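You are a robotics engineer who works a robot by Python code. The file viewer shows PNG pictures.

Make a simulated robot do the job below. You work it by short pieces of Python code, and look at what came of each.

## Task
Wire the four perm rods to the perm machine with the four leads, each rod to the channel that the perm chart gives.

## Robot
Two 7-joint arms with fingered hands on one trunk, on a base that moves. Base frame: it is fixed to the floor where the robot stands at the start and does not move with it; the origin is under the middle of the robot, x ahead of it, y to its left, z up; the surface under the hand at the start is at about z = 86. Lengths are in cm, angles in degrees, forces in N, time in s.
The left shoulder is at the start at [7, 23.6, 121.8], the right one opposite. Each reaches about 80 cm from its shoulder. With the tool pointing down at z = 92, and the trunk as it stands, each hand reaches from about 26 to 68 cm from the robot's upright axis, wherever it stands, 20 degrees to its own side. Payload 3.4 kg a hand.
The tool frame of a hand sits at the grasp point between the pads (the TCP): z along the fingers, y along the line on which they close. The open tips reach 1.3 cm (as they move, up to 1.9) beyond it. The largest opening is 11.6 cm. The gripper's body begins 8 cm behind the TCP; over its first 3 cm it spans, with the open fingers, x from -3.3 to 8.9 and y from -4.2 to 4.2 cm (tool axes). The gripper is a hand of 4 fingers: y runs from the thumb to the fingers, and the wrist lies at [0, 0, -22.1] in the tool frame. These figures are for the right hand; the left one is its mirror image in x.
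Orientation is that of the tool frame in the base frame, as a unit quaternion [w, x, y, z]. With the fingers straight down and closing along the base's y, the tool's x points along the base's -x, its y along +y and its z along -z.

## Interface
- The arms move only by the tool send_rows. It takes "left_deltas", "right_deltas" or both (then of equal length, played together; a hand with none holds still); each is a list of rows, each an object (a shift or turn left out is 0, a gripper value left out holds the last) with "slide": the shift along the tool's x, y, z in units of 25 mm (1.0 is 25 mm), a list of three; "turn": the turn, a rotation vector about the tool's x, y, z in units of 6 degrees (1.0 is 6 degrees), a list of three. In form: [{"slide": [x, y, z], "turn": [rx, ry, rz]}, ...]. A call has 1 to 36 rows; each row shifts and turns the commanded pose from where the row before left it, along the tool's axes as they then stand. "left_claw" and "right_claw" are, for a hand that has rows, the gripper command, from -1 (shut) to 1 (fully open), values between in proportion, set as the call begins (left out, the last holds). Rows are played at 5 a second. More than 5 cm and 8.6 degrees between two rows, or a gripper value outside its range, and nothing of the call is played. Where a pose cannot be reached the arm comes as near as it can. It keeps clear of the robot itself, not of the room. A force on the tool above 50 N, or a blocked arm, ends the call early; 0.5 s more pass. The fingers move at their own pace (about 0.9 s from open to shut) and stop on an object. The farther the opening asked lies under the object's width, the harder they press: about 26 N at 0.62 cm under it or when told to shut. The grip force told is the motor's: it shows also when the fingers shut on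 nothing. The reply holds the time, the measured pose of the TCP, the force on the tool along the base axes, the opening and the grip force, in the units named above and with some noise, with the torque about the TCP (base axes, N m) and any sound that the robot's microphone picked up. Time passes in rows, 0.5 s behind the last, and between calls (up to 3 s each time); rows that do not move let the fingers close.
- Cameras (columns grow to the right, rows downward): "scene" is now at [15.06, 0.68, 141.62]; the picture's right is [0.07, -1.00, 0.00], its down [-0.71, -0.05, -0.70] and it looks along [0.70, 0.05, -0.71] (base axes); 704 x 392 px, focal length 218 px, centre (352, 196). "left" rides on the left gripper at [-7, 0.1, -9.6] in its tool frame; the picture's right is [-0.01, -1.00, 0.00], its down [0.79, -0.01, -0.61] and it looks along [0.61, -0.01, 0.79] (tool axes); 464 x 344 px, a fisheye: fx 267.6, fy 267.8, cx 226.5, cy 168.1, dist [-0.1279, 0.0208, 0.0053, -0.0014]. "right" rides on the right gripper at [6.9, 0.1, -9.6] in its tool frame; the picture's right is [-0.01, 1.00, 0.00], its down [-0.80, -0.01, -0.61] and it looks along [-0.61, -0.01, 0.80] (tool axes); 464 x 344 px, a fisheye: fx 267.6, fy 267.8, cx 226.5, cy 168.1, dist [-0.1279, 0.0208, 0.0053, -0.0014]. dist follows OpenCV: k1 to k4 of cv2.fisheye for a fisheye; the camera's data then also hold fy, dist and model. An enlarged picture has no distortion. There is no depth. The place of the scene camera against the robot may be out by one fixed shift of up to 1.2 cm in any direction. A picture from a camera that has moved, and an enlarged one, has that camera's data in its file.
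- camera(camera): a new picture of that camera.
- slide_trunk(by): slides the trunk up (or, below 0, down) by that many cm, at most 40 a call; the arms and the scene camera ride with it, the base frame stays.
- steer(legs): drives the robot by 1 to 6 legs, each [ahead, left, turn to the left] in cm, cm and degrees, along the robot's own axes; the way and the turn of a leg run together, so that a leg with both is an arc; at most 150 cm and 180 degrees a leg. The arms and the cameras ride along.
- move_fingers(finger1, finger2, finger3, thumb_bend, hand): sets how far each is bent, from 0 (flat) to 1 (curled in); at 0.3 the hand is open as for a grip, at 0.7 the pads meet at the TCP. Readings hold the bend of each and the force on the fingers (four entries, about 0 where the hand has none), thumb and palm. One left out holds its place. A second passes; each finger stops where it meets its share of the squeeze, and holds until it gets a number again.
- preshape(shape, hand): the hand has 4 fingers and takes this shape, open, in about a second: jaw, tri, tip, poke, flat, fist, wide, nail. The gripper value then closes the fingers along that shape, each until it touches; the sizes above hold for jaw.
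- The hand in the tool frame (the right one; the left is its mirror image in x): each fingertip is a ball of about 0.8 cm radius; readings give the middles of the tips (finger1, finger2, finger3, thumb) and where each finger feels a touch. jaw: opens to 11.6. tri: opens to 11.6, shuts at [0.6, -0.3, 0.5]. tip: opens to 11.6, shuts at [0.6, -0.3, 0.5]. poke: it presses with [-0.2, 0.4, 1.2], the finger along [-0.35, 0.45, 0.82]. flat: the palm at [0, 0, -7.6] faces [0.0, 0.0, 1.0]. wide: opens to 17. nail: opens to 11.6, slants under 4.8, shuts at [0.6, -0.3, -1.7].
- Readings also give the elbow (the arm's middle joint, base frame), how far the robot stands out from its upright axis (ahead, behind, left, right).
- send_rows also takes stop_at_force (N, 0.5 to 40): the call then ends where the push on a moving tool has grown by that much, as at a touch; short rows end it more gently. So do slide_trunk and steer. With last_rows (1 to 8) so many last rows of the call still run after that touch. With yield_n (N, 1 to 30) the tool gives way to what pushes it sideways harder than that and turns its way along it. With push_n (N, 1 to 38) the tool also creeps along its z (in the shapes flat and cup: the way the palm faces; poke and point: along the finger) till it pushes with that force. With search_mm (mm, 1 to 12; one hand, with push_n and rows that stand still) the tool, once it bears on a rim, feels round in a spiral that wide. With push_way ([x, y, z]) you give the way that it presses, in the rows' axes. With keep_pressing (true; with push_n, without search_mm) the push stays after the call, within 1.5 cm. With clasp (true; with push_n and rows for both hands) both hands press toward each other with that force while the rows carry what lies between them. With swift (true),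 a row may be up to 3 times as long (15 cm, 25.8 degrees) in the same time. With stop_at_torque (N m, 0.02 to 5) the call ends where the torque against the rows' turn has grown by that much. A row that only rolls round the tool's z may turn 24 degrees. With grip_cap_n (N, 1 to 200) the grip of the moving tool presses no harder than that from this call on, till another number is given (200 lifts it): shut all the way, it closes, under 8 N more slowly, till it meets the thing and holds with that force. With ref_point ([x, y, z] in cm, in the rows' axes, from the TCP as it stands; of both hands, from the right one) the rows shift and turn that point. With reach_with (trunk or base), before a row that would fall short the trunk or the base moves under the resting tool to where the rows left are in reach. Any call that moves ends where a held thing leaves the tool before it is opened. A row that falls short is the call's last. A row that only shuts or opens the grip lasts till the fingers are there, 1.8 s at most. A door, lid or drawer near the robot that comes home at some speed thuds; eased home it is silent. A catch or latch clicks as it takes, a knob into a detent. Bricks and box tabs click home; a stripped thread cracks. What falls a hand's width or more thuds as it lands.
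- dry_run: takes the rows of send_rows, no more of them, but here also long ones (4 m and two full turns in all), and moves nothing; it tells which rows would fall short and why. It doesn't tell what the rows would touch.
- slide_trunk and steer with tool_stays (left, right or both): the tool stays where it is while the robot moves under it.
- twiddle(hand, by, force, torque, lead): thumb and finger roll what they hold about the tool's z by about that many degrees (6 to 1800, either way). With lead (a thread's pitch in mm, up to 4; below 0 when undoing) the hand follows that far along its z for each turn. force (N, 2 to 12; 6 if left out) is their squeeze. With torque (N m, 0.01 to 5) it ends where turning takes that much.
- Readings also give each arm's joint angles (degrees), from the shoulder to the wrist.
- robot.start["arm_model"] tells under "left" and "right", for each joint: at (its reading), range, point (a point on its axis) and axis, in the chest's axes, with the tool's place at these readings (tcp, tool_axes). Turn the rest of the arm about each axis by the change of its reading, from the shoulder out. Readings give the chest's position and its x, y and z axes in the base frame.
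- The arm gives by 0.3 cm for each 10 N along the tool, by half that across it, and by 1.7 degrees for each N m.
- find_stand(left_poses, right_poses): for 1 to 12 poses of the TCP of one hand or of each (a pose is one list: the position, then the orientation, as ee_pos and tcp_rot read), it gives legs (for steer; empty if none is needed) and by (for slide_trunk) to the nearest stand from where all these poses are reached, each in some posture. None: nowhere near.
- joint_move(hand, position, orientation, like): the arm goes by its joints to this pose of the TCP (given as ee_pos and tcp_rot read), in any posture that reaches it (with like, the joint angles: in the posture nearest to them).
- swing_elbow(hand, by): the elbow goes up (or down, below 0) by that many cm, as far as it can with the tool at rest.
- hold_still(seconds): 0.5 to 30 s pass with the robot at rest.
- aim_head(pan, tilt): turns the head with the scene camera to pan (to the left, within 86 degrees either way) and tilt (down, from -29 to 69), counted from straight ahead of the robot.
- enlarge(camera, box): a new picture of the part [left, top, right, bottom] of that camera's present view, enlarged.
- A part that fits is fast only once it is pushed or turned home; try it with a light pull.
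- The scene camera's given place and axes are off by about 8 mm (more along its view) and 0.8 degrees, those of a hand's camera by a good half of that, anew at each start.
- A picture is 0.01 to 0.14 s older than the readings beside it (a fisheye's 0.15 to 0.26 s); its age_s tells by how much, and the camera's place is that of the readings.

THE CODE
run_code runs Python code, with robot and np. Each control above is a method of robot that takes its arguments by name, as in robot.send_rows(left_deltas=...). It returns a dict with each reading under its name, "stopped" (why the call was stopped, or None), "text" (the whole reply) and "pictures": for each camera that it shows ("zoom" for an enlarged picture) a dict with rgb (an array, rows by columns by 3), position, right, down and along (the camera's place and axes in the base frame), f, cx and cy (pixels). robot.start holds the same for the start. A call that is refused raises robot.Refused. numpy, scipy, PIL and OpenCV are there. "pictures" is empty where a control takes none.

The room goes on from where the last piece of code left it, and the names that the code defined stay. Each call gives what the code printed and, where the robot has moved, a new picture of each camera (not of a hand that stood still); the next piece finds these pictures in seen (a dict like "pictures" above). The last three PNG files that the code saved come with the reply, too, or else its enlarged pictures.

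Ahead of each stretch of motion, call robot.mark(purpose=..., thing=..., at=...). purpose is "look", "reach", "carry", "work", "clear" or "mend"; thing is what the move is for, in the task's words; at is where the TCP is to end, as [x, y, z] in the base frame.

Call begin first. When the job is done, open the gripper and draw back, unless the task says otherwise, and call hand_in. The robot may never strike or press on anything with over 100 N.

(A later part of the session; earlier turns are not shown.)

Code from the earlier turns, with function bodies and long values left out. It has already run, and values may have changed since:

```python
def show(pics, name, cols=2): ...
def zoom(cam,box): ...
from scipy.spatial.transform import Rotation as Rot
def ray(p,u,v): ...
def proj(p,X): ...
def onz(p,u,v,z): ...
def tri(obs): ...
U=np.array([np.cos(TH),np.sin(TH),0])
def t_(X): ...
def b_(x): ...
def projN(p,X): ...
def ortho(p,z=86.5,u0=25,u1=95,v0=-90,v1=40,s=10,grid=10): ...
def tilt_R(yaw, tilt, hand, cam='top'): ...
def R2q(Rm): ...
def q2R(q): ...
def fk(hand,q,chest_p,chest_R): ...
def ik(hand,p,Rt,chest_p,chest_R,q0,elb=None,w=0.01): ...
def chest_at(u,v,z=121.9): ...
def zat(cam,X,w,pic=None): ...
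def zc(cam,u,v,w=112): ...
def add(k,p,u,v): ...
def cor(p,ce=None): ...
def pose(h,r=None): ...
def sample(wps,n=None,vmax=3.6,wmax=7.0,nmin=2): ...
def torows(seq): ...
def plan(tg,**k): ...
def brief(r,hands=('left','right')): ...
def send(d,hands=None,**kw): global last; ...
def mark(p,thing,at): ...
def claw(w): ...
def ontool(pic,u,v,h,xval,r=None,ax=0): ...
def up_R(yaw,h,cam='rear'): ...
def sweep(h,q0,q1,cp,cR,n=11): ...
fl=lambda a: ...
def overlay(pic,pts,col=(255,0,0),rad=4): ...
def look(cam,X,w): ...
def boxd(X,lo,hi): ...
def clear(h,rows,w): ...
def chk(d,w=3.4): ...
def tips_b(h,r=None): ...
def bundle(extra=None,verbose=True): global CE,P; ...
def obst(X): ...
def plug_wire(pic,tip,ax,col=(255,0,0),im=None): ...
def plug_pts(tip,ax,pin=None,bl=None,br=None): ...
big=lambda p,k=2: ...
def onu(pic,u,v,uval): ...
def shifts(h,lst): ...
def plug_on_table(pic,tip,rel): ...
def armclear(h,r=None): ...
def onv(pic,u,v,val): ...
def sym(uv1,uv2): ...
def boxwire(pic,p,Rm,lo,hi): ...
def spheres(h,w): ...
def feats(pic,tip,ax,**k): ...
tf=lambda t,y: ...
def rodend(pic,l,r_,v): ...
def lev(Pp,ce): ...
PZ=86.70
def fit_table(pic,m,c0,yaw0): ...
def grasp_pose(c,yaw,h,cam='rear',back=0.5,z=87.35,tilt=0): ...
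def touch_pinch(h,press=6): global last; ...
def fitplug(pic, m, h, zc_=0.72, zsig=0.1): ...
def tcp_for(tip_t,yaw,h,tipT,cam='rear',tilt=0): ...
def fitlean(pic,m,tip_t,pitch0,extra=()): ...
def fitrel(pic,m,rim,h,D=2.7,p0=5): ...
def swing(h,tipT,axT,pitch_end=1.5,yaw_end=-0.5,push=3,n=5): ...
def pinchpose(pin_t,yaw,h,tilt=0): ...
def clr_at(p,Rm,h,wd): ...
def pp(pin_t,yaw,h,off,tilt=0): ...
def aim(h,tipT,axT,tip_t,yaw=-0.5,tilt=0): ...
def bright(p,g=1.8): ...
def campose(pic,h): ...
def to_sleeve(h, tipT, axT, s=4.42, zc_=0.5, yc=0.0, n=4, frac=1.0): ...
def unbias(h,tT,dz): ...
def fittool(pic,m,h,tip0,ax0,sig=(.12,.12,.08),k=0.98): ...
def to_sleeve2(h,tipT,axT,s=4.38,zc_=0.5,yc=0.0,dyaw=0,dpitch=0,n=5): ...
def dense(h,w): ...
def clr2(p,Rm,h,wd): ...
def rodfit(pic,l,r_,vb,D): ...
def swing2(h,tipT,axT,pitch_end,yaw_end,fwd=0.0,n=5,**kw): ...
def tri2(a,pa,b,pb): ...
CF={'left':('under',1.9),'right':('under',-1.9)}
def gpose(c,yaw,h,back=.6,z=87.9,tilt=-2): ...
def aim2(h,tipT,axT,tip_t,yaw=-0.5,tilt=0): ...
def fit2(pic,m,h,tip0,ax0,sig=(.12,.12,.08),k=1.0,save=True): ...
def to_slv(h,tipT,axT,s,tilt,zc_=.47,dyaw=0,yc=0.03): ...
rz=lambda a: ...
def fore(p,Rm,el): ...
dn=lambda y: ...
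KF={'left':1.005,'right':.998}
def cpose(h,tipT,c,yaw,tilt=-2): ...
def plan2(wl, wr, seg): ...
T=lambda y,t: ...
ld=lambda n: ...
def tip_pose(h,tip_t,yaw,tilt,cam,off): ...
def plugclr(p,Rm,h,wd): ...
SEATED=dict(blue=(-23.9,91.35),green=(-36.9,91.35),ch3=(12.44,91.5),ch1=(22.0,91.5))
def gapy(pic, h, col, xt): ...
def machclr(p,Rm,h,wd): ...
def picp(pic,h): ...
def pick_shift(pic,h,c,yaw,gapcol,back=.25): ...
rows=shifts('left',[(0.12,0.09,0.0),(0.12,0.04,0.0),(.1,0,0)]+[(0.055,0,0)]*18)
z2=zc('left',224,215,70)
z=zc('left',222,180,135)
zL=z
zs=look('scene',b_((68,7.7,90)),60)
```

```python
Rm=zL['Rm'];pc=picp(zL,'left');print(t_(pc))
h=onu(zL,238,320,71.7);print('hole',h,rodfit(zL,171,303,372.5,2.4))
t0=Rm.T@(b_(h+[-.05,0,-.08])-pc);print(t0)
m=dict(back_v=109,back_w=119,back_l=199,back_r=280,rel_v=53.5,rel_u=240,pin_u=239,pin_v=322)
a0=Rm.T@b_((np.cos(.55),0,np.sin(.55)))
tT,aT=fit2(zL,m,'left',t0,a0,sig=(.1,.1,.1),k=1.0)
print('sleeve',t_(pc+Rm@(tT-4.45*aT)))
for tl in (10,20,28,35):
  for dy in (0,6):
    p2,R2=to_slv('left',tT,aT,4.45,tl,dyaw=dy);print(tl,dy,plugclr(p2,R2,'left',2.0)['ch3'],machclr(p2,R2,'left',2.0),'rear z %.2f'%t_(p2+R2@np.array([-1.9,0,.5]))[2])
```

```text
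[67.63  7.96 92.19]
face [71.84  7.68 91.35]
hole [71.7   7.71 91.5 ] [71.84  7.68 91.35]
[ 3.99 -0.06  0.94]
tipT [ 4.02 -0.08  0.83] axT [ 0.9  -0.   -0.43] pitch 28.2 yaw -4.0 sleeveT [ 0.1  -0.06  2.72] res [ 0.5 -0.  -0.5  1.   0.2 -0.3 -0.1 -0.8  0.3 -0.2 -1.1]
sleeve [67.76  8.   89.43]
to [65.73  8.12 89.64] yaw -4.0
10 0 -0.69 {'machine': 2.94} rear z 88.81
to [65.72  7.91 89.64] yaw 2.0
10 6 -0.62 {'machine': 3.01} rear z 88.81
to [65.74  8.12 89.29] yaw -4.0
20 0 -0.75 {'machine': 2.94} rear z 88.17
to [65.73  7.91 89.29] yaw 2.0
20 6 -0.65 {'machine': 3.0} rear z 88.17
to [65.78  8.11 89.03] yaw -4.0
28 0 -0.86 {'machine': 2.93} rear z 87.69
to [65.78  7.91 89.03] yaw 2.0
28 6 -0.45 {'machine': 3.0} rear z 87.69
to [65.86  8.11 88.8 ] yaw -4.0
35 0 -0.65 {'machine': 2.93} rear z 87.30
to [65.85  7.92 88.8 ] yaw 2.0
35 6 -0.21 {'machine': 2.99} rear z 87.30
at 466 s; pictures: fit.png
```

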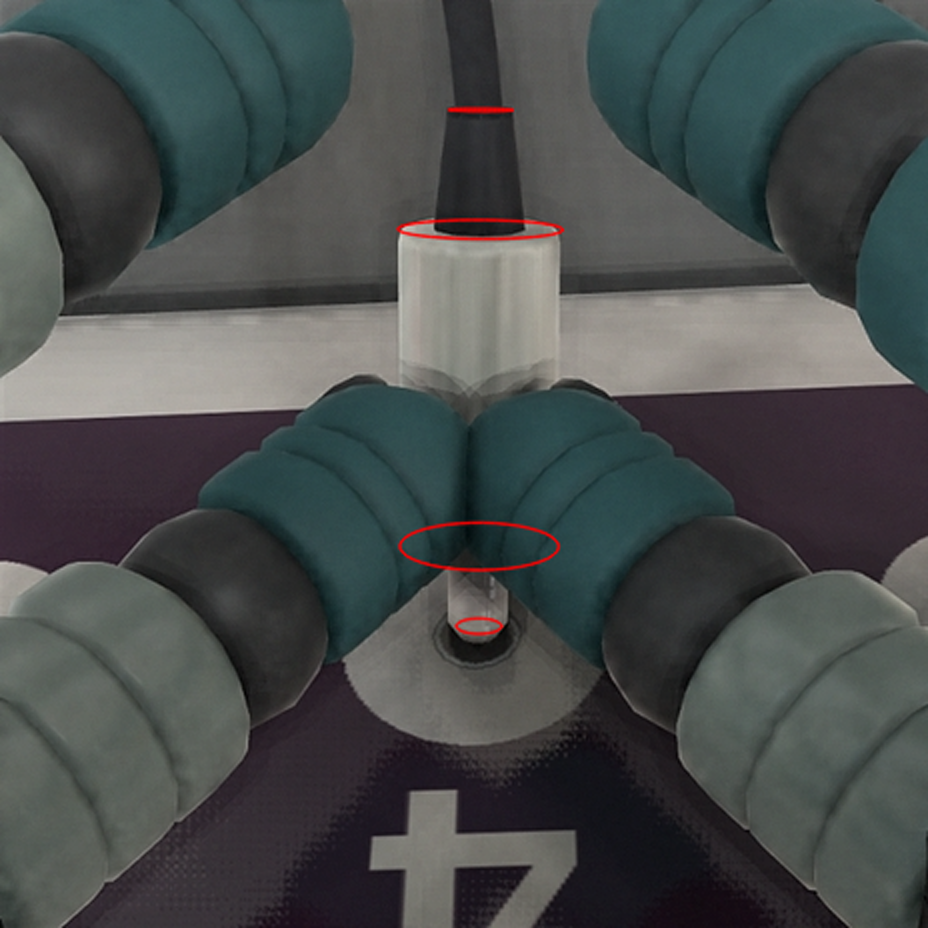

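```python
def slv_roll(h,tipW,axW,s,tilt,roll,zc_=.45,yc=0.0,dyaw=0):
    A=t_(axW);yaw=np.degrees(np.arctan2(A[1],A[0]))+dyaw
    R2=Rot.from_rotvec(axW*np.radians(roll)).as_matrix()@tilt_R(yaw,tilt,h,CF[h][0])
    return tipW-axW*s-R2@np.array([CF[h][1],yc,zc_]),R2
def leanclr(p,Rm,h,wd,tipW,axW):
    C,rad=dense(h,wd);X=p+C@Rm.T-tipW;s=-(X@axW);r_=np.linalg.norm(X+s[:,None]*axW,axis=1)
    d1=np.hypot(np.maximum(r_-.7,0),np.maximum(np.maximum(.9-s,s-3.7),0))-rad
    d2=np.hypot(np.maximum(r_-.4,0),np.maximum(np.maximum(3.7-s,s-7),0))-rad
    return round(float(min(d1.min(),d2.min())),2)
p,Rm=pose('left');tipW=p+Rm@tT;axW=Rm@aT
for ro in (10,15,20,25):
  for tl in (20,26):
    p2,R2=slv_roll('left',tipW,axW,4.45,tl,ro)
    print(ro,tl,t_(p2),[plugclr(p2,R2,'left',w)['ch3'] for w in(2.1,.2)],machclr(p2,R2,'left',2.0),'rear z',[round(float(t_(p2+R2@np.array([-1.9,y,.5]))[2]),2) for y in(-1.6,1.6)])
```

```text
10 20 [65.74  7.96 89.27] [-0.01, 0.25] {'machine': 3.03} rear z [88.39, 87.9]
10 26 [65.77  7.99 89.07] [-0.04, 0.23] {'machine': 3.03} rear z [88.04, 87.55]
15 20 [65.74  7.9  89.25] [0.4, 0.67] {'machine': 2.96} rear z [88.51, 87.78]
15 26 [65.77  7.95 89.06] [0.38, 0.65] {'machine': 2.95} rear z [88.15, 87.42]
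20 20 [65.74  7.84 89.24] [0.78, 1.07] {'machine': 2.88} rear z [88.61, 87.65]
20 26 [65.78  7.9  89.05] [0.77, 1.07] {'machine': 2.88} rear z [88.27, 87.3]
25 20 [65.75  7.78 89.22] [1.13, 1.45] {'machine': 2.81} rear z [88.71, 87.52]
25 26 [65.78  7.86 89.03] [1.14, 1.44] {'machine': 2.81} rear z [88.38, 87.19]
at 466 s; pictures: none, as the robot has not moved
```

```python
p2,R2=slv_roll('left',tipW,axW,4.5,25,20)
pa,Ra=slv_roll('left',tipW,axW,3.6,12,12,zc_=2.0)
pb,Rb=slv_roll('left',tipW,axW,4.4,22,19,zc_=1.3)
wl=[(pa,Ra),(pb,Rb),(p2,R2)]
seq=sample([pose('left')]+wl,vmax=.7,wmax=4);d={'left_deltas':torows(seq)};print(len(seq));chk(d,2.0)
print([plugclr(*s,'left',2.0)['ch3'] for s in seq]);print([leanclr(*s,'left',2.0,tipW,axW) for s in seq]);print([t_(s[0]).round(1).tolist() for s in seq])
```

```text
12
left 11 rows; clearance {'machine': (1.0, 'knuckle', 0), 'table': (0.5, 'tip', 10)}
every row is in reach
[1.0, 1.04, 1.16, 1.26, 1.31, 1.31, 1.29, 1.28, 1.32, 1.26, 0.91, 0.79]
[0.61, 0.63, 0.68, 0.73, 0.77, 0.8, 0.74, 0.63, 0.6, 0.56, 0.55, 0.56]
[[67.5, 7.9, 92.3], [67.4, 7.9, 92.2], [67.1, 7.8, 92.2], [66.8, 7.7, 92.0], [66.5, 7.6, 91.7], [66.2, 7.5, 91.5], [65.9, 7.6, 91.1], [65.7, 7.6, 90.7], [65.5, 7.6, 90.2], [65.5, 7.7, 89.7], [65.7, 7.8, 89.2], [65.7, 7.9, 89.1]]
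at 466 s; pictures: scene
```

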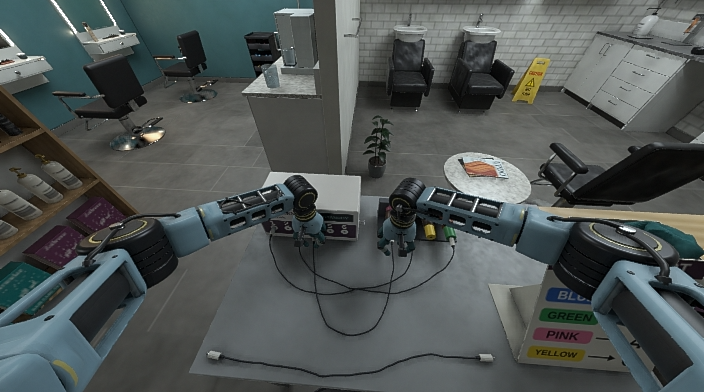

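```python
mark('mend','lead',p2)
r=send(d,left_claw=claw(2.12))
p,Rm=pose('left');tT=Rm.T@(tipW-p);aT=Rm.T@axW;print(tT,aT)
z=zc('left',222,205,135);z['Rm']=Rm;zL=z
show([big(bright(z,1.4),2)],'a.png',1)
```

```text
t 468.5 stopped None
left tcp [65.63  7.95 89.12] z [ 0.41  0.31 -0.86] y [ 0.1  -0.95 -0.3 ] F [0.  0.  0.2] T [ 0.01 -0.03 -0.01] w 2.03 grip 0.0
   tips [[-1.93, 1.73, 0.38], [1.88, 1.88, 0.48], [1.83, -1.81, 0.5], [-1.88, -1.9, 0.46]] ff [0.0, 0.0, 0.0, 0.0, 0.1, 0.0] bend [0.63, 0.63, 0.63, 0.63]
   q [59.5, 29.2, -95.7, 91.0, 31.2, -81.4, -12.6] elbow [ 43.11  26.15 119.39]
  | left joints allow a turn about the tool's z of: [180.0, -240.0]
  | chest position: [16.77, -2.77, 132.39]
  | stops so far: 1, the hardest at 54 N
[6.45 0.1  0.24] [ 1.    0.   -0.06]
at 469 s; pictures: scene, left, a.png
```

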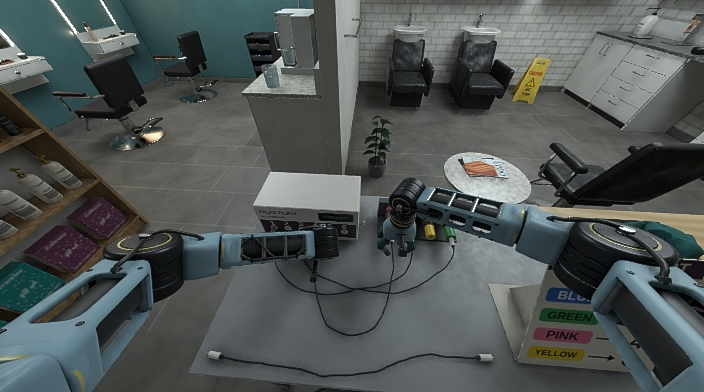

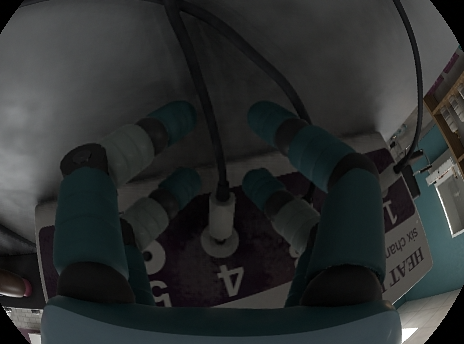

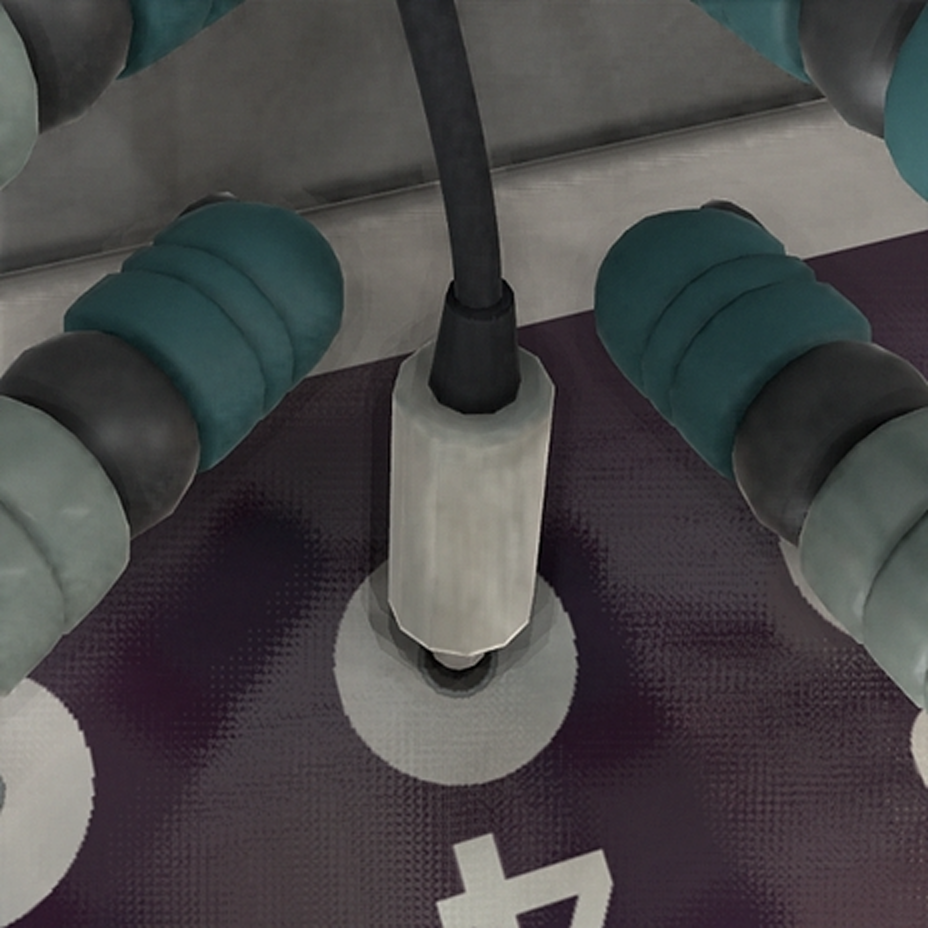

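```python
m=dict(front_v=328,back_w=224,back_l=196,back_r=277.5,front_l=195,front_r=266.5,rel_u=241,pin_u=229)
def rep(t,a,h='left'):
    x=CF[h][1];k=(x-t[0])/a[0];print('   axis at pinch',t+a*k,'s %.2f'%(-k))
Rm=zL['Rm'];pc=picp(zL,'left');print(t_(pc))
t1,a1=fit2(zL,m,'left',tT,aT,sig=(.15,.15,.15),k=KF['left'],save=True);rep(t1,a1)
t2,a2=fit2(zL,m,'left',tT,aT,sig=(1,1,1),k=KF['left'],save=False);rep(t2,a2);print('   tip',t_(pc+Rm@t2))
f=rodfit(zL,166.7,289.2,392.5,2.4)
for u in (f[0],71.7):
    h=onu(zL,228,333,u);t0=Rm.T@(b_(h+[-.03,0,-.06])-pc);print('hole',h)
    t3,a3=fit2(zL,{k:m[k] for k in('front_v','back_w','rel_u','pin_u')},'left',t0,aT,sig=(.03,.1,.03),k=1.0,save=False);rep(t3,a3)
print('gap',gapy(zL,'left',235,1.9))
```

```text
[65.76  7.96 89.21]
tipT [6.46 0.14 0.46] axT [1.   0.05 0.02] pitch 23.1 yaw -4.8 sleeveT [ 2.11 -0.06  0.39] res [ 0.2 -0.1  0.3  1.  -0.9  0.7 -0.9 -0.1  0.   0.3  1.5]
   axis at pinch [ 1.9  -0.07  0.38] s 4.56
tipT [6.6  0.14 0.57] axT [1.   0.05 0.01] pitch 23.5 yaw -4.9 sleeveT [ 2.25 -0.06  0.52] res [-0.   0.   0.9  0.4 -0.5  0.3 -0.9 -0.1  0.1  0.   0.3]
   axis at pinch [ 1.9  -0.08  0.52] s 4.70
   tip [71.99  7.75 91.47]
face [71.5   7.66 91.59]
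hole [71.5   7.62 91.68]
tipT [6.17 0.13 0.23] axT [1.   0.05 0.02] pitch 22.9 yaw -4.8 sleeveT [ 1.83 -0.08  0.14] res [ 1.4 -0.5  0.  -0.1 -0.9 -0.3  1.3]
   axis at pinch [ 1.9  -0.07  0.14] s 4.28
hole [71.7   7.65 91.64]
tipT [6.34 0.14 0.35] axT [1.   0.05 0.01] pitch 23.4 yaw -5.1 sleeveT [ 1.99 -0.08  0.3 ] res [ 1.2 -0.4  0.  -0.1 -0.7 -0.3  1.1]
   axis at pinch [ 1.9  -0.08  0.29] s 4.44
gap 0.012570741111453216
at 469 s; pictures: fit.png
```

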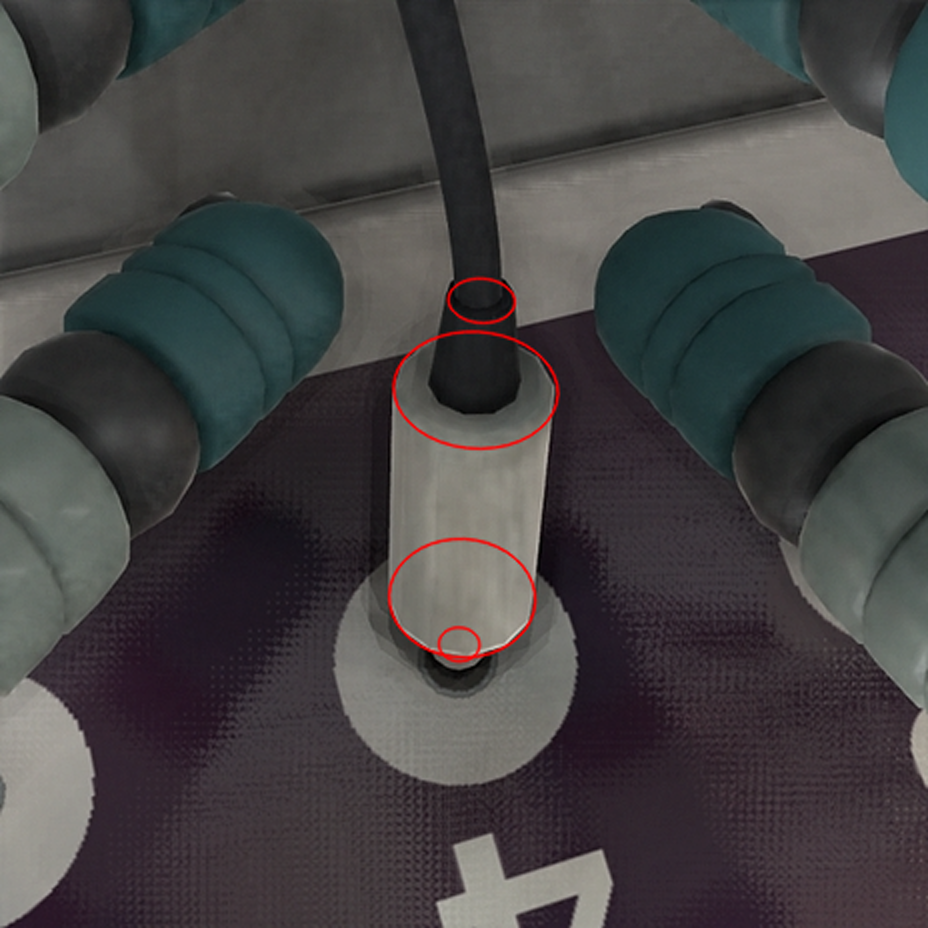

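```python
tT=(t1+t3)/2;aT=a1
r=robot.move_fingers(hand='left',finger2=.75,finger3=.75);last=r;brief(r,['left'])
z=zc('left',222,205,135);z['Rm']=pose('left')[1];zL=z
show([big(bright(z,1.4),2)],'a.png',1)
```

```text
t 469.4 stopped None
left tcp [65.63  7.95 89.08] z [ 0.41  0.31 -0.86] y [ 0.1  -0.95 -0.3 ] F [-0.03  0.22  0.5 ] T [ 0.01  0.03 -0.02] w 2.2 grip 4.3
   tips [[-1.93, 1.73, 0.38], [1.89, 0.89, 0.27], [1.93, -0.94, 0.31], [-1.88, -1.9, 0.46]] ff [0.0, 4.1, 4.5, 0.1, 0.0, 0.1] bend [0.63, 0.7, 0.7, 0.63]
   q [59.5, 29.2, -95.7, 90.9, 31.2, -81.3, -12.6] elbow [ 43.11  26.15 119.39]
  | left_mean force: [-0.02, -0.01, 0.03]
  | left_touch: [-, [1.89, 0.3, 0.27], [1.88, -0.28, 0.26], -]
  | right_mean force: [-0.15, 0.15, -0.32]
  | chest position: [16.76, -2.77, 132.39]
  | stops so far: 1, the hardest at 54 N
at 469 s; pictures: scene, a.png
```

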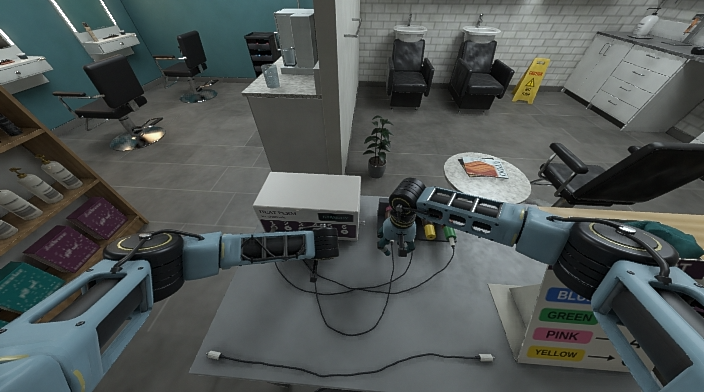

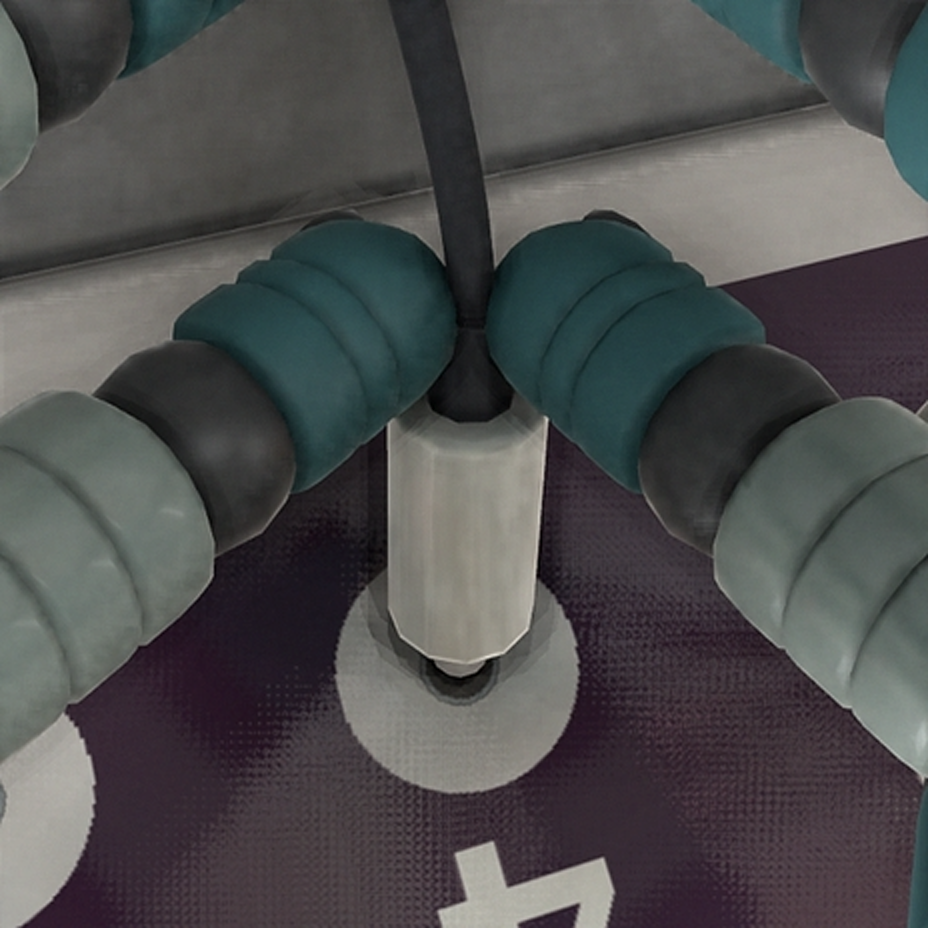

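```python
m=dict(front_v=332.5,back_w=228,back_l=193.5,back_r=274,front_l=194.5,front_r=266.5,pin_u=230)
tT,aT=fit2(zL,m,'left',np.array([6.38,.12,.32]),aT,sig=(.06,.1,.04),k=1.01,save=False);rep(tT,aT)
mark('work','lead',b_((66.3,7.7,91.8)))
r=swing('left',tT,aT,pitch_end=2.0,yaw_end=-0.5,push=3,n=8)
z=zc('left',222,205,135);z['Rm']=pose('left')[1];zL=z
show([big(bright(z,1.4),2)],'a.png',1)
```

```text
tipT [6.41 0.12 0.34] axT [1.   0.02 0.02] pitch 23.3 yaw -3.4 sleeveT [2.06 0.02 0.25] res [ 0.3 -0.2 -1.5  1.5 -0.9  1.2 -0.2  0.5  0.   0.6]
   axis at pinch [1.9  0.02 0.24] s 4.51
swing [  0.4  -21.06   4.37]
t 471.6 stopped None
left tcp [65.25  7.7  91.38] z [ 0.06  0.33 -0.94] y [ 0.02 -0.94 -0.33] F [-1.01  0.14  0.7 ] T [-0.03 -0.01 -0.02] w 2.2 grip 4.5
   tips [[-1.93, 1.73, 0.38], [1.89, 0.89, 0.27], [1.93, -0.94, 0.31], [-1.88, -1.9, 0.46]] ff [0.0, 4.0, 4.4, 0.0, 0.0, 0.0] bend [0.63, 0.7, 0.7, 0.63]
   q [63.4, 22.5, -88.2, 76.5, 54.0, -90.6, -31.3] elbow [ 45.15  23.38 120.85]
  | left_touch: [-, [1.89, 0.29, 0.39], [1.86, -0.32, 0.26], -]
  | left joints allow a turn about the tool's z of: [140.0, -240.0]
  | chest position: [16.75, -2.8, 132.39]
  | stops so far: 1, the hardest at 54 N
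at 472 s; pictures: scene, left, a.png
```

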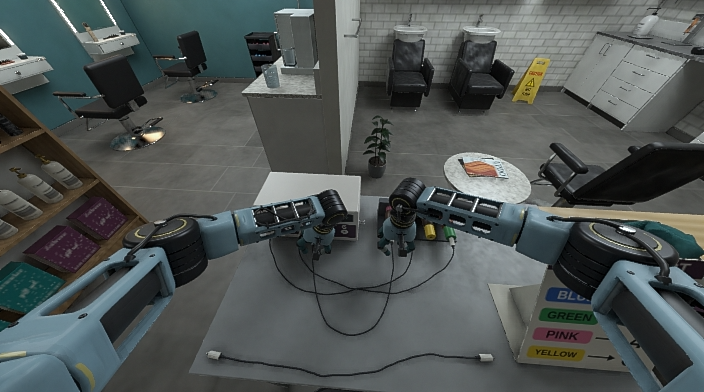

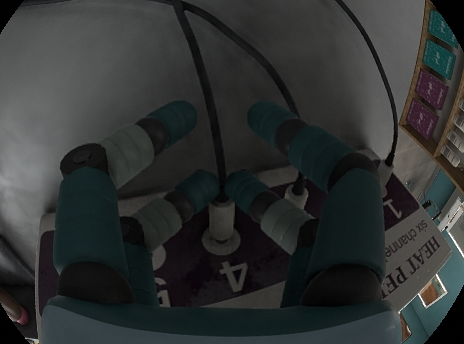

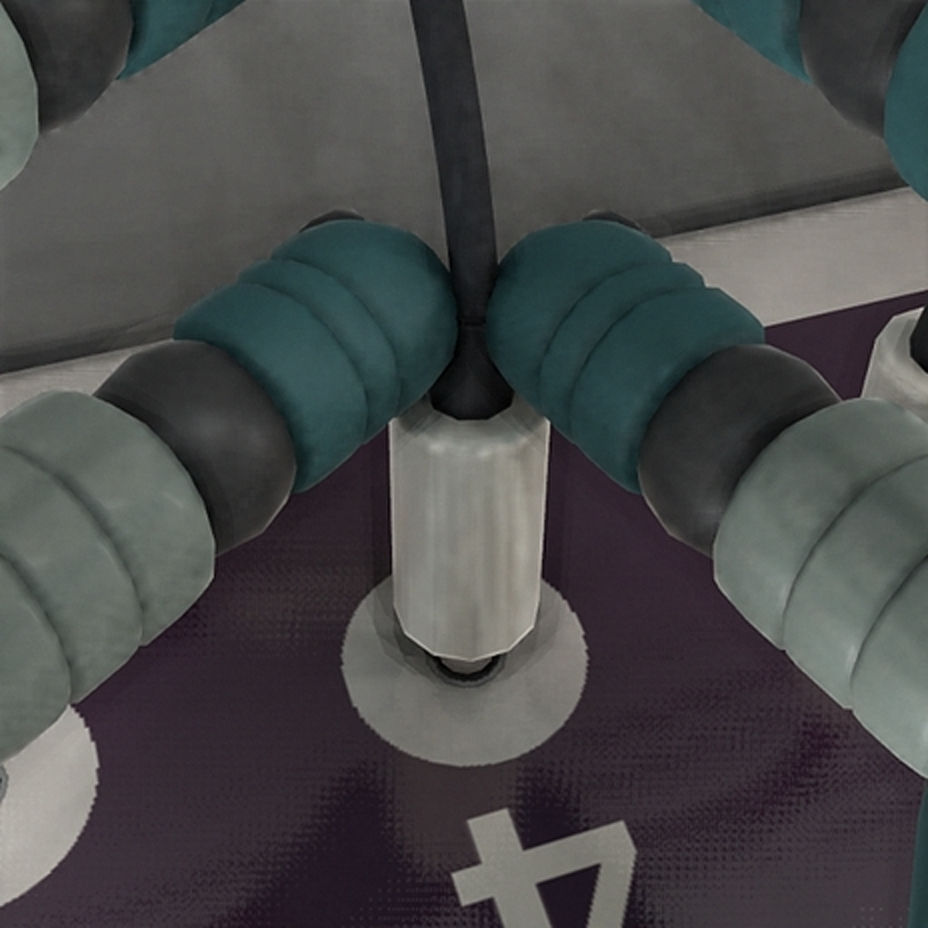

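```python
r=send({'left_deltas':shifts('left',[(0.15,-0.001,0.002)]*14)},stop_at_force=15)
z=zc('left',222,205,135);z['Rm']=pose('left')[1];zL=z
show([big(bright(z,1.4),2)],'a.png',1)
```

```text
t 474.4 stopped stopped in row 12 (left hand): the force on the tool changed by as much as was asked; the commanded pose now lies on the row's line, as far along as the tool got
left tcp [66.29  7.54 91.49] z [ 0.06  0.33 -0.94] y [ 0.02 -0.94 -0.33] F [-4.61  0.76  1.  ] T [-0.04  0.01  0.05] w 2.2 grip 7.5
   tips [[-1.93, 1.73, 0.38], [1.89, 0.89, 0.27], [1.93, -0.94, 0.31], [-1.88, -1.9, 0.46]] ff [0.0, 8.0, 7.4, 0.0, 0.0, 0.1] bend [0.63, 0.7, 0.7, 0.63]
   q [63.7, 20.8, -87.7, 72.8, 54.3, -90.3, -33.4] elbow [ 45.53  22.27 120.4 ]
  | left_touch: [-, [2.01, 0.37, 0.34], [1.99, -0.44, 0.25], -]
  | left joints allow a turn about the tool's z of: [140.0, -240.0]
  | chest position: [16.62, -2.78, 132.39]
  | stops so far: 1, the hardest at 54 N
  | stopped in row 12 (left hand): the force on the tool changed by as much as was asked; the commanded pose now lies on the row's line, as far along as the tool got
at 474 s; pictures: scene, left, a.png
```

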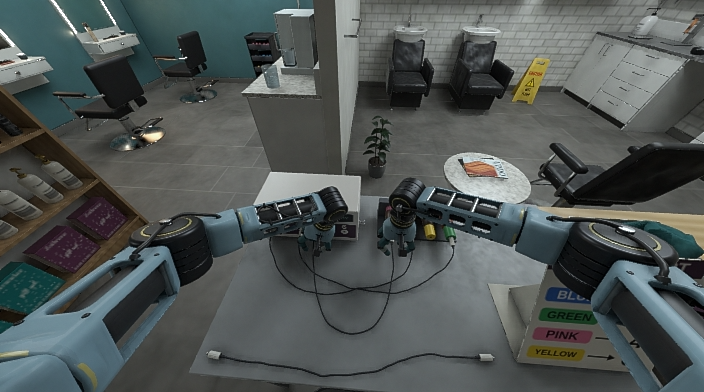

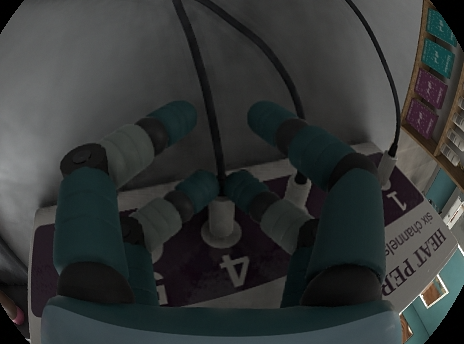

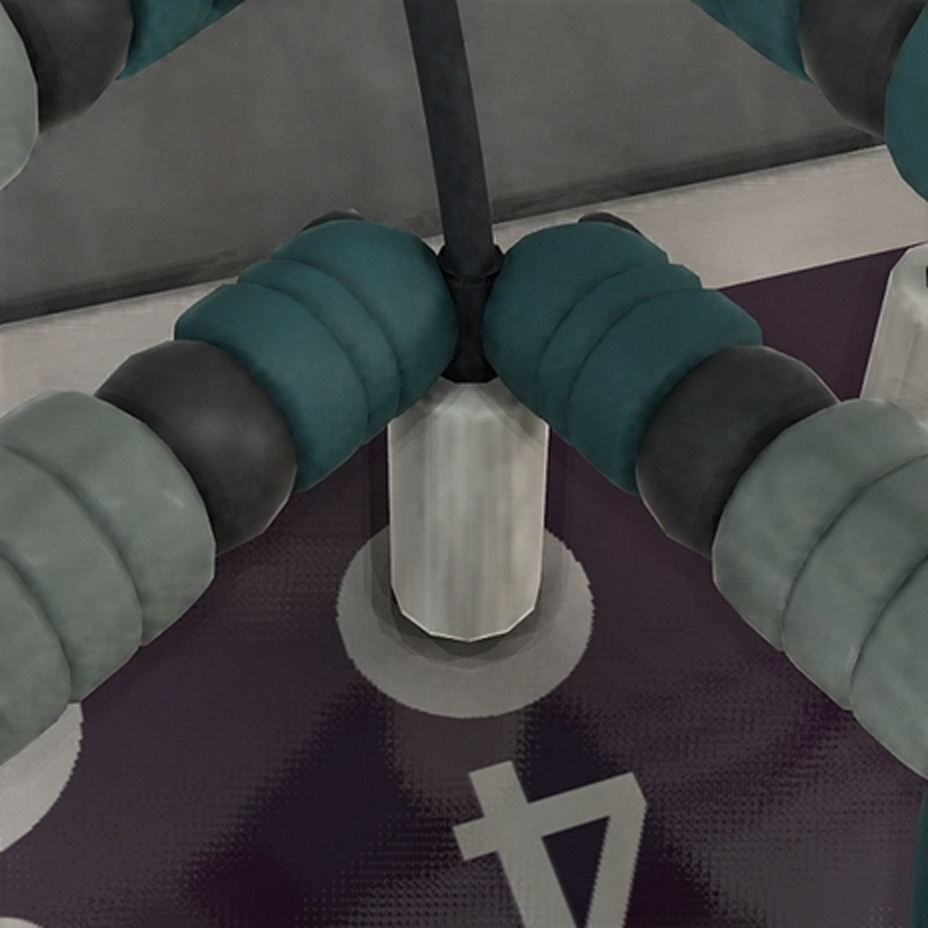

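```python
m=dict(front_v=320.5,back_l=194,back_r=274.5,front_l=195.5,front_r=272,back_w=211)
t1,a1=fit2(zL,m,'left',np.array([6.1,.05,.32]),aT,sig=(.2,.1,.05),k=1.01,save=True);rep(t1,a1)
Rm=zL['Rm'];pc=picp(zL,'left');print('tip',t_(pc+Rm@t1),'front',t_(pc+Rm@(t1-.9*a1)))
f=rodfit(zL,168,297,359,2.4)
```

```text
tipT [6.13 0.03 0.36] axT [1. 0. 0.] pitch 3.2 yaw -0.3 sleeveT [1.78 0.01 0.35] res [ 0.5 -1.8  1.8  0.8 -0.9 -0.3  0.1 -0.2  0.7]
   axis at pinch [1.9  0.01 0.35] s 4.23
tip [72.43  7.7  91.52] front [71.53  7.7  91.47]
face [71.49  7.59 91.72]
at 474 s; pictures: fit.png
```

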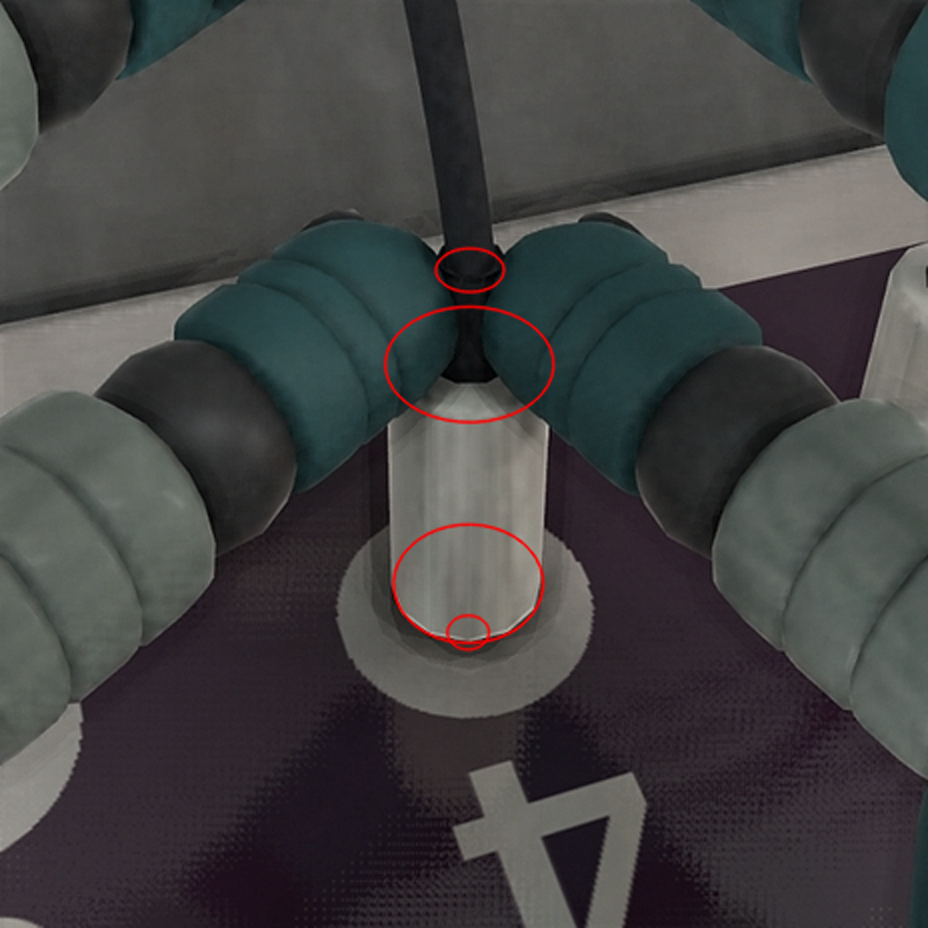

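```python
r=send({'left_deltas':shifts('left',[(0.12,0,0.08),(0.12,0,0.08)]+[(0.12,0,0)]*7)},stop_at_force=17)
z=zc('left',222,205,135);z['Rm']=pose('left')[1];zL=z
show([big(bright(z,1.4),2)],'a.png',1)
```

```text
t 476.4 stopped None
left tcp [66.55  7.57 91.69] z [ 0.06  0.33 -0.94] y [ 0.02 -0.94 -0.33] F [-20.76  -0.92   2.  ] T [ 0.01 -0.   -0.02] w 2.2 grip 12.9
   tips [[-1.93, 1.73, 0.38], [1.89, 0.89, 0.27], [1.93, -0.94, 0.31], [-1.88, -1.9, 0.46]] ff [0.0, 14.5, 12.0, 0.0, 0.1, 0.0] bend [0.63, 0.7, 0.7, 0.63]
   q [63.9, 19.9, -87.4, 70.4, 54.6, -89.5, -34.9] elbow [ 45.39  21.94 120.96]
  | left_touch: [-, [2.2, 0.47, 0.24], [2.11, -0.48, 0.26], -]
  | left joints allow a turn about the tool's z of: [140.0, -240.0]
  | chest position: [16.22, -3.04, 132.5]
  | heard: snap
  | stops so far: 1, the hardest at 54 N
at 476 s; pictures: scene, left, a.png
```

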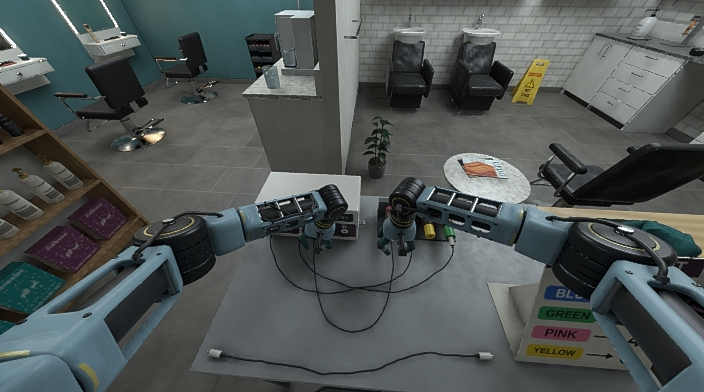

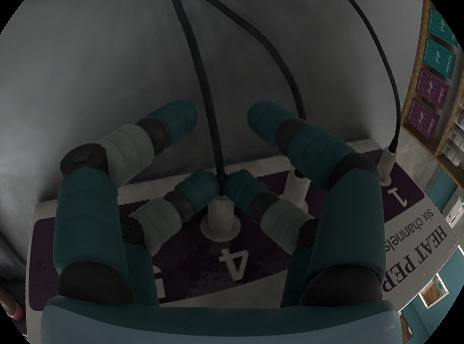

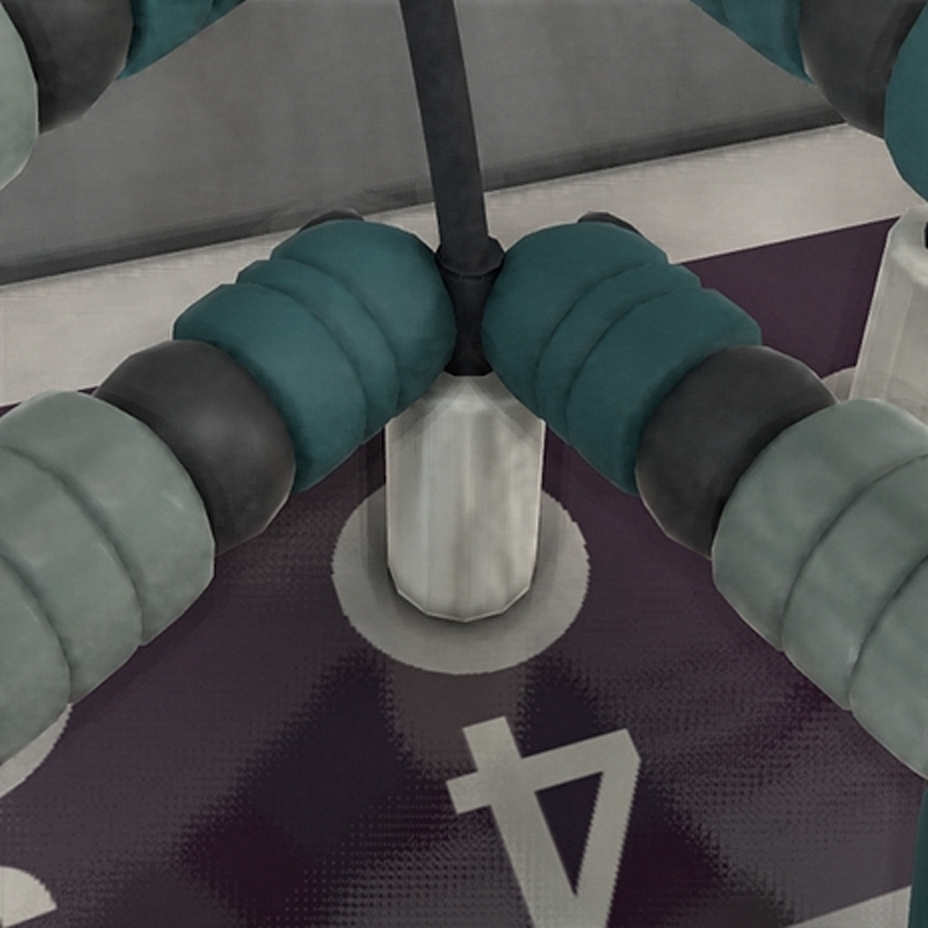

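```python
SEATED['ch4']=(7.65,91.5)
mark('clear','lead',b_((63.8,7.2,95.5)))
r=send({'left_deltas':shifts('left',[(-0.45,0,0),(-0.45,0,0)])})
```

```text
t 477.2 stopped None
left tcp [66.54  7.53 91.62] z [ 0.06  0.33 -0.94] y [ 0.02 -0.95 -0.33] F [-5.49 -1.16  1.5 ] T [-0.   -0.04 -0.05] w 2.2 grip 8.6
   tips [[-1.93, 1.73, 0.38], [1.89, 0.89, 0.27], [1.93, -0.94, 0.31], [-1.88, -1.9, 0.46]] ff [0.1, 9.5, 8.2, 0.1, 0.1, 0.1] bend [0.63, 0.7, 0.7, 0.63]
   q [63.7, 21.1, -87.3, 72.9, 54.1, -89.9, -33.6] elbow [ 45.52  22.37 120.77]
  | left_touch: [-, [2.08, 0.39, 0.41], [2.01, -0.37, 0.27], -]
  | left joints allow a turn about the tool's z of: [140.0, -240.0]
  | chest position: [16.68, -2.82, 132.44]
  | stops so far: 1, the hardest at 54 N
at 477 s; pictures: scene
```

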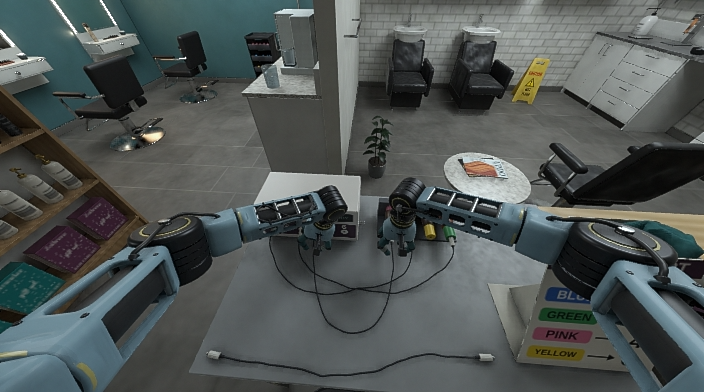

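```python
zl=look('scene',b_((36.8,27.3,86.7)),50);zr=look('scene',b_((40.7,-39.4,86.7)),50)
show([zl,zr],'a.png',2)
cp=np.array(last['chest position']);cRm=np.array(last['chest axes']).T;print(cp,cRm)
q0=np.array(last['right_joint angles']);print(t_(fk('right',q0,cp,cRm)[0]),t_(pose('right')[0]))
cD=np.array([40.7,-39.4,PZ])
for dz in (0,-10,8):
  for yw in (-90,-75,-60,-45):
    g=gpose(cD,yw,'right',back=.25,z=87.5,tilt=-2)
    best=[]
    for el in (100,106,112,118,124):
        q,e,pts=ik('right',g[0],g[1],cp+[0,0,dz],cRm,np.array([30,30,-60,100,-100,70,165.]),elb=el+dz)
        best.append((el+dz,round(e,2),q.round(0).tolist(),t_(pts[3]).round(0).tolist()))
    ok=[b for b in best if b[1]<.1]
    print(dz,yw,ok if ok else min(best,key=lambda b:b[1]))
```

```text
[ 16.68  -2.82 132.44] [[ 0.95 -0.33  0.  ]
 [ 0.33  0.95  0.  ]
 [-0.    0.    1.  ]]
[ 64.65 -17.55  95.04] [ 64.88 -17.44  94.89]
0 -90 (106, np.float64(1.56), [-30.0, 6.0, 14.0, 128.0, -164.0, 100.0, 172.0], [10.0, -35.0, 107.0])
0 -75 (106, np.float64(0.13), [-31.0, 11.0, 9.0, 128.0, -164.0, 99.0, 165.0], [10.0, -37.0, 108.0])
0 -60 [(112, np.float64(0.0), [-34.0, 33.0, 1.0, 129.0, -150.0, 91.0, 169.0], [11.0, -47.0, 112.0])]
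0 -45 [(112, np.float64(0.0), [-35.0, 33.0, 2.0, 129.0, -151.0, 91.0, 153.0], [10.0, -47.0, 112.0]), (118, np.float64(0.0), [-34.0, 56.0, -7.0, 129.0, -139.0, 79.0, 171.0], [15.0, -54.0, 118.0])]
-10 -90 (96, np.float64(2.17), [-28.0, 3.0, 17.0, 144.0, -164.0, 115.0, 172.0], [11.0, -34.0, 97.0])
-10 -75 (96, np.float64(0.8), [-29.0, 17.0, 13.0, 144.0, -154.0, 115.0, 172.0], [11.0, -40.0, 98.0])
-10 -60 [(102, np.float64(0.03), [-32.0, 33.0, 12.0, 144.0, -141.0, 110.0, 172.0], [12.0, -47.0, 102.0])]
-10 -45 (102, np.float64(0.13), [-32.0, 34.0, 12.0, 144.0, -141.0, 110.0, 157.0], [12.0, -47.0, 102.0])
8 -90 (114, np.float64(1.66), [-29.0, 8.0, 10.0, 112.0, -164.0, 85.0, 172.0], [11.0, -36.0, 115.0])
8 -75 (114, np.float64(0.12), [-30.0, 14.0, 4.0, 113.0, -164.0, 84.0, 167.0], [11.0, -38.0, 116.0])
8 -60 [(120, np.float64(0.01), [-29.0, 38.0, -10.0, 113.0, -151.0, 75.0, 172.0], [13.0, -48.0, 120.0])]
8 -45 [(120, np.float64(0.0), [-30.0, 37.0, -10.0, 114.0, -151.0, 76.0, 157.0], [13.0, -48.0, 120.0])]
at 477 s; pictures: a.png
```

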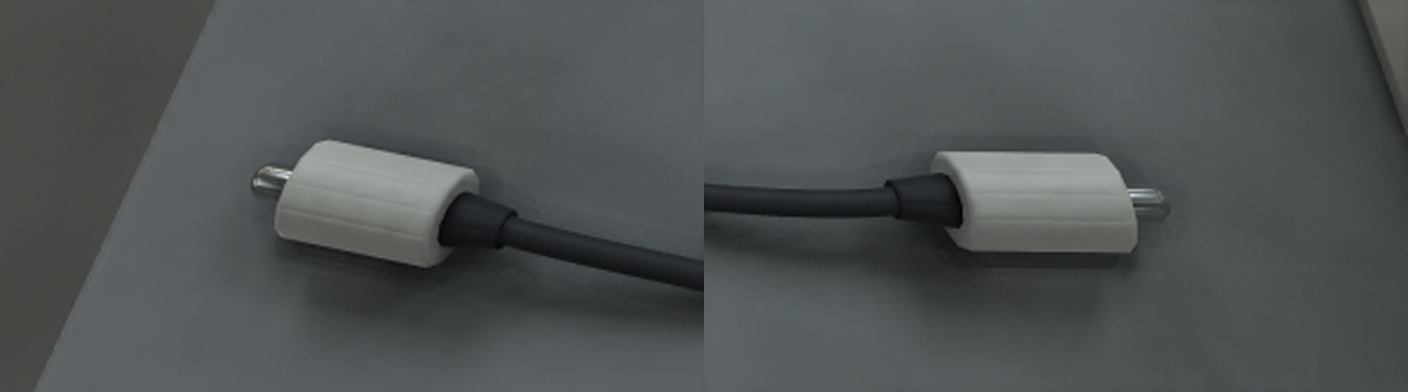

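```python
cL,yL=plug_on_table(zl,(254,181),(508,229));cR,yR=plug_on_table(zr,(464,202),(189,198))
p,Rm=pose('left')
gL=gpose(cL,yL,'left',back=.25,z=89.7,tilt=-2);gR=gpose(cR,yR,'right',back=.25,z=89.7,tilt=-2)
RU=lambda y,t=0:tilt_R(y,t,'right','under');LU=lambda y,t=0:tilt_R(y,t,'left','under')
wl=[(p+Rm@np.array([-.35,0,-.15]),Rm),(p+Rm@np.array([-1.2,0,-2.8]),Rm),(b_((56,10,96.5)),LU(25,0)),(b_((46,18.5,95.5)),LU(55,-1)),(gL[0]+b_((1.2,-.8,2.6)),LU(yL-6,-2)),gL]
p1,R1=pose('right')
wr=[(p1+b_((-.3,0,.1)),RU(3,1)),(b_((62,-18.5,95.5)),RU(35)),(b_((55,-24,96)),RU(115)),(b_((47,-31,95)),RU(195)),(gR[0]+b_((1.0,1.0,2.6)),RU(yR+360-12,-2)),gR]
d,S=plan2(wl,wr,[2,3.5,5.5,5.5,5,3]);print(len(d['left_deltas']))
for h in('left','right'):
    print(h,max(np.linalg.norm(r['slide'])*2.5 for r in d[h+'_deltas']),max(np.linalg.norm(r['turn'])*6 for r in d[h+'_deltas']))
    print([min(plugclr(*s,h,2.0).values()) for s in S[h][:12]])
chk(d,2.0)
q=np.array(last['right_joint angles'])
for s in S['right'][::3]+[S['right'][-1]]:
    q,e,pts=ik('right',s[0],s[1],cp,cRm,q);wr_=s[0]-s[1][:,2]*22.1;X=np.array([t_(wr_+(pts[3]-wr_)*k) for k in np.linspace(0,1,20)])
    print(q.round(0),round(e,2),t_(pts[3]).round(0),'chart %.1f'%obst(X)['chart'].min())
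```

```text
plug centre [36.7  26.71 86.7 ] yaw 85.6 len 4.75
plug centre [ 40.61 -38.98  86.7 ] yaw -86.9 len 4.75
26
left 2.645992629268283 5.771360341162678
[0.28, 0.28, 0.29, 0.26, 0.23, 0.63, 1.39, 1.89, 2.41, 3.48, 5.2, 7.16]
right 2.0916585999801702 14.848484848484887
[2.23, 2.25, 2.28, 2.36, 2.46, 2.75, 3.21, 3.79, 4.76, 6.15, 7.24, 7.9]
left 26 rows; clearance {'machine': (2.2, 'knuckle', 0), 'table': (2.3, 'tip', 25)}
right 26 rows; clearance {'machine': (6.0, 'knuckle', 0), 'rods': (4.1, 'tip', 0), 'chart': (6.5, 'knuckle', 20), 'table': (2.3, 'tip', 25)}
every row is in reach
[  72.   25.  -93.   81. -105.   76.  148.] 0.0 [ 46. -41. 124.] chart 15.8
[  73.   25.  -93.   81. -105.   77.  145.] 0.0 [ 46. -41. 125.] chart 15.9
[  74.   29.  -95.   88. -104.   77.  120.] 0.0 [ 46. -43. 125.] chart 15.7
[  77.   37.  -99.  100. -104.   75.   81.] 0.0 [ 44. -46. 127.] chart 15.7
[  79.   47. -104.  112. -106.   73.   40.] 0.0 [ 42. -50. 128.] chart 16.0
[  82.   58. -111.  124. -110.   70.   -3.] 0.0 [ 38. -54. 129.] chart 16.4
[  84.   69. -118.  132. -116.   67.  -48.] 0.0 [ 33. -57. 130.] chart 17.1
[  84.   80. -125.  136. -122.   62.  -93.] 0.0 [ 28. -58. 130.] chart 17.0
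[  82.   82. -129.  134. -126.   57. -117.] 0.0 [ 27. -59. 130.] chart 16.0
[  81.   81. -130.  132. -127.   56. -121.] 0.0 [ 27. -59. 130.] chart 15.6
at 477 s; pictures: scene
```

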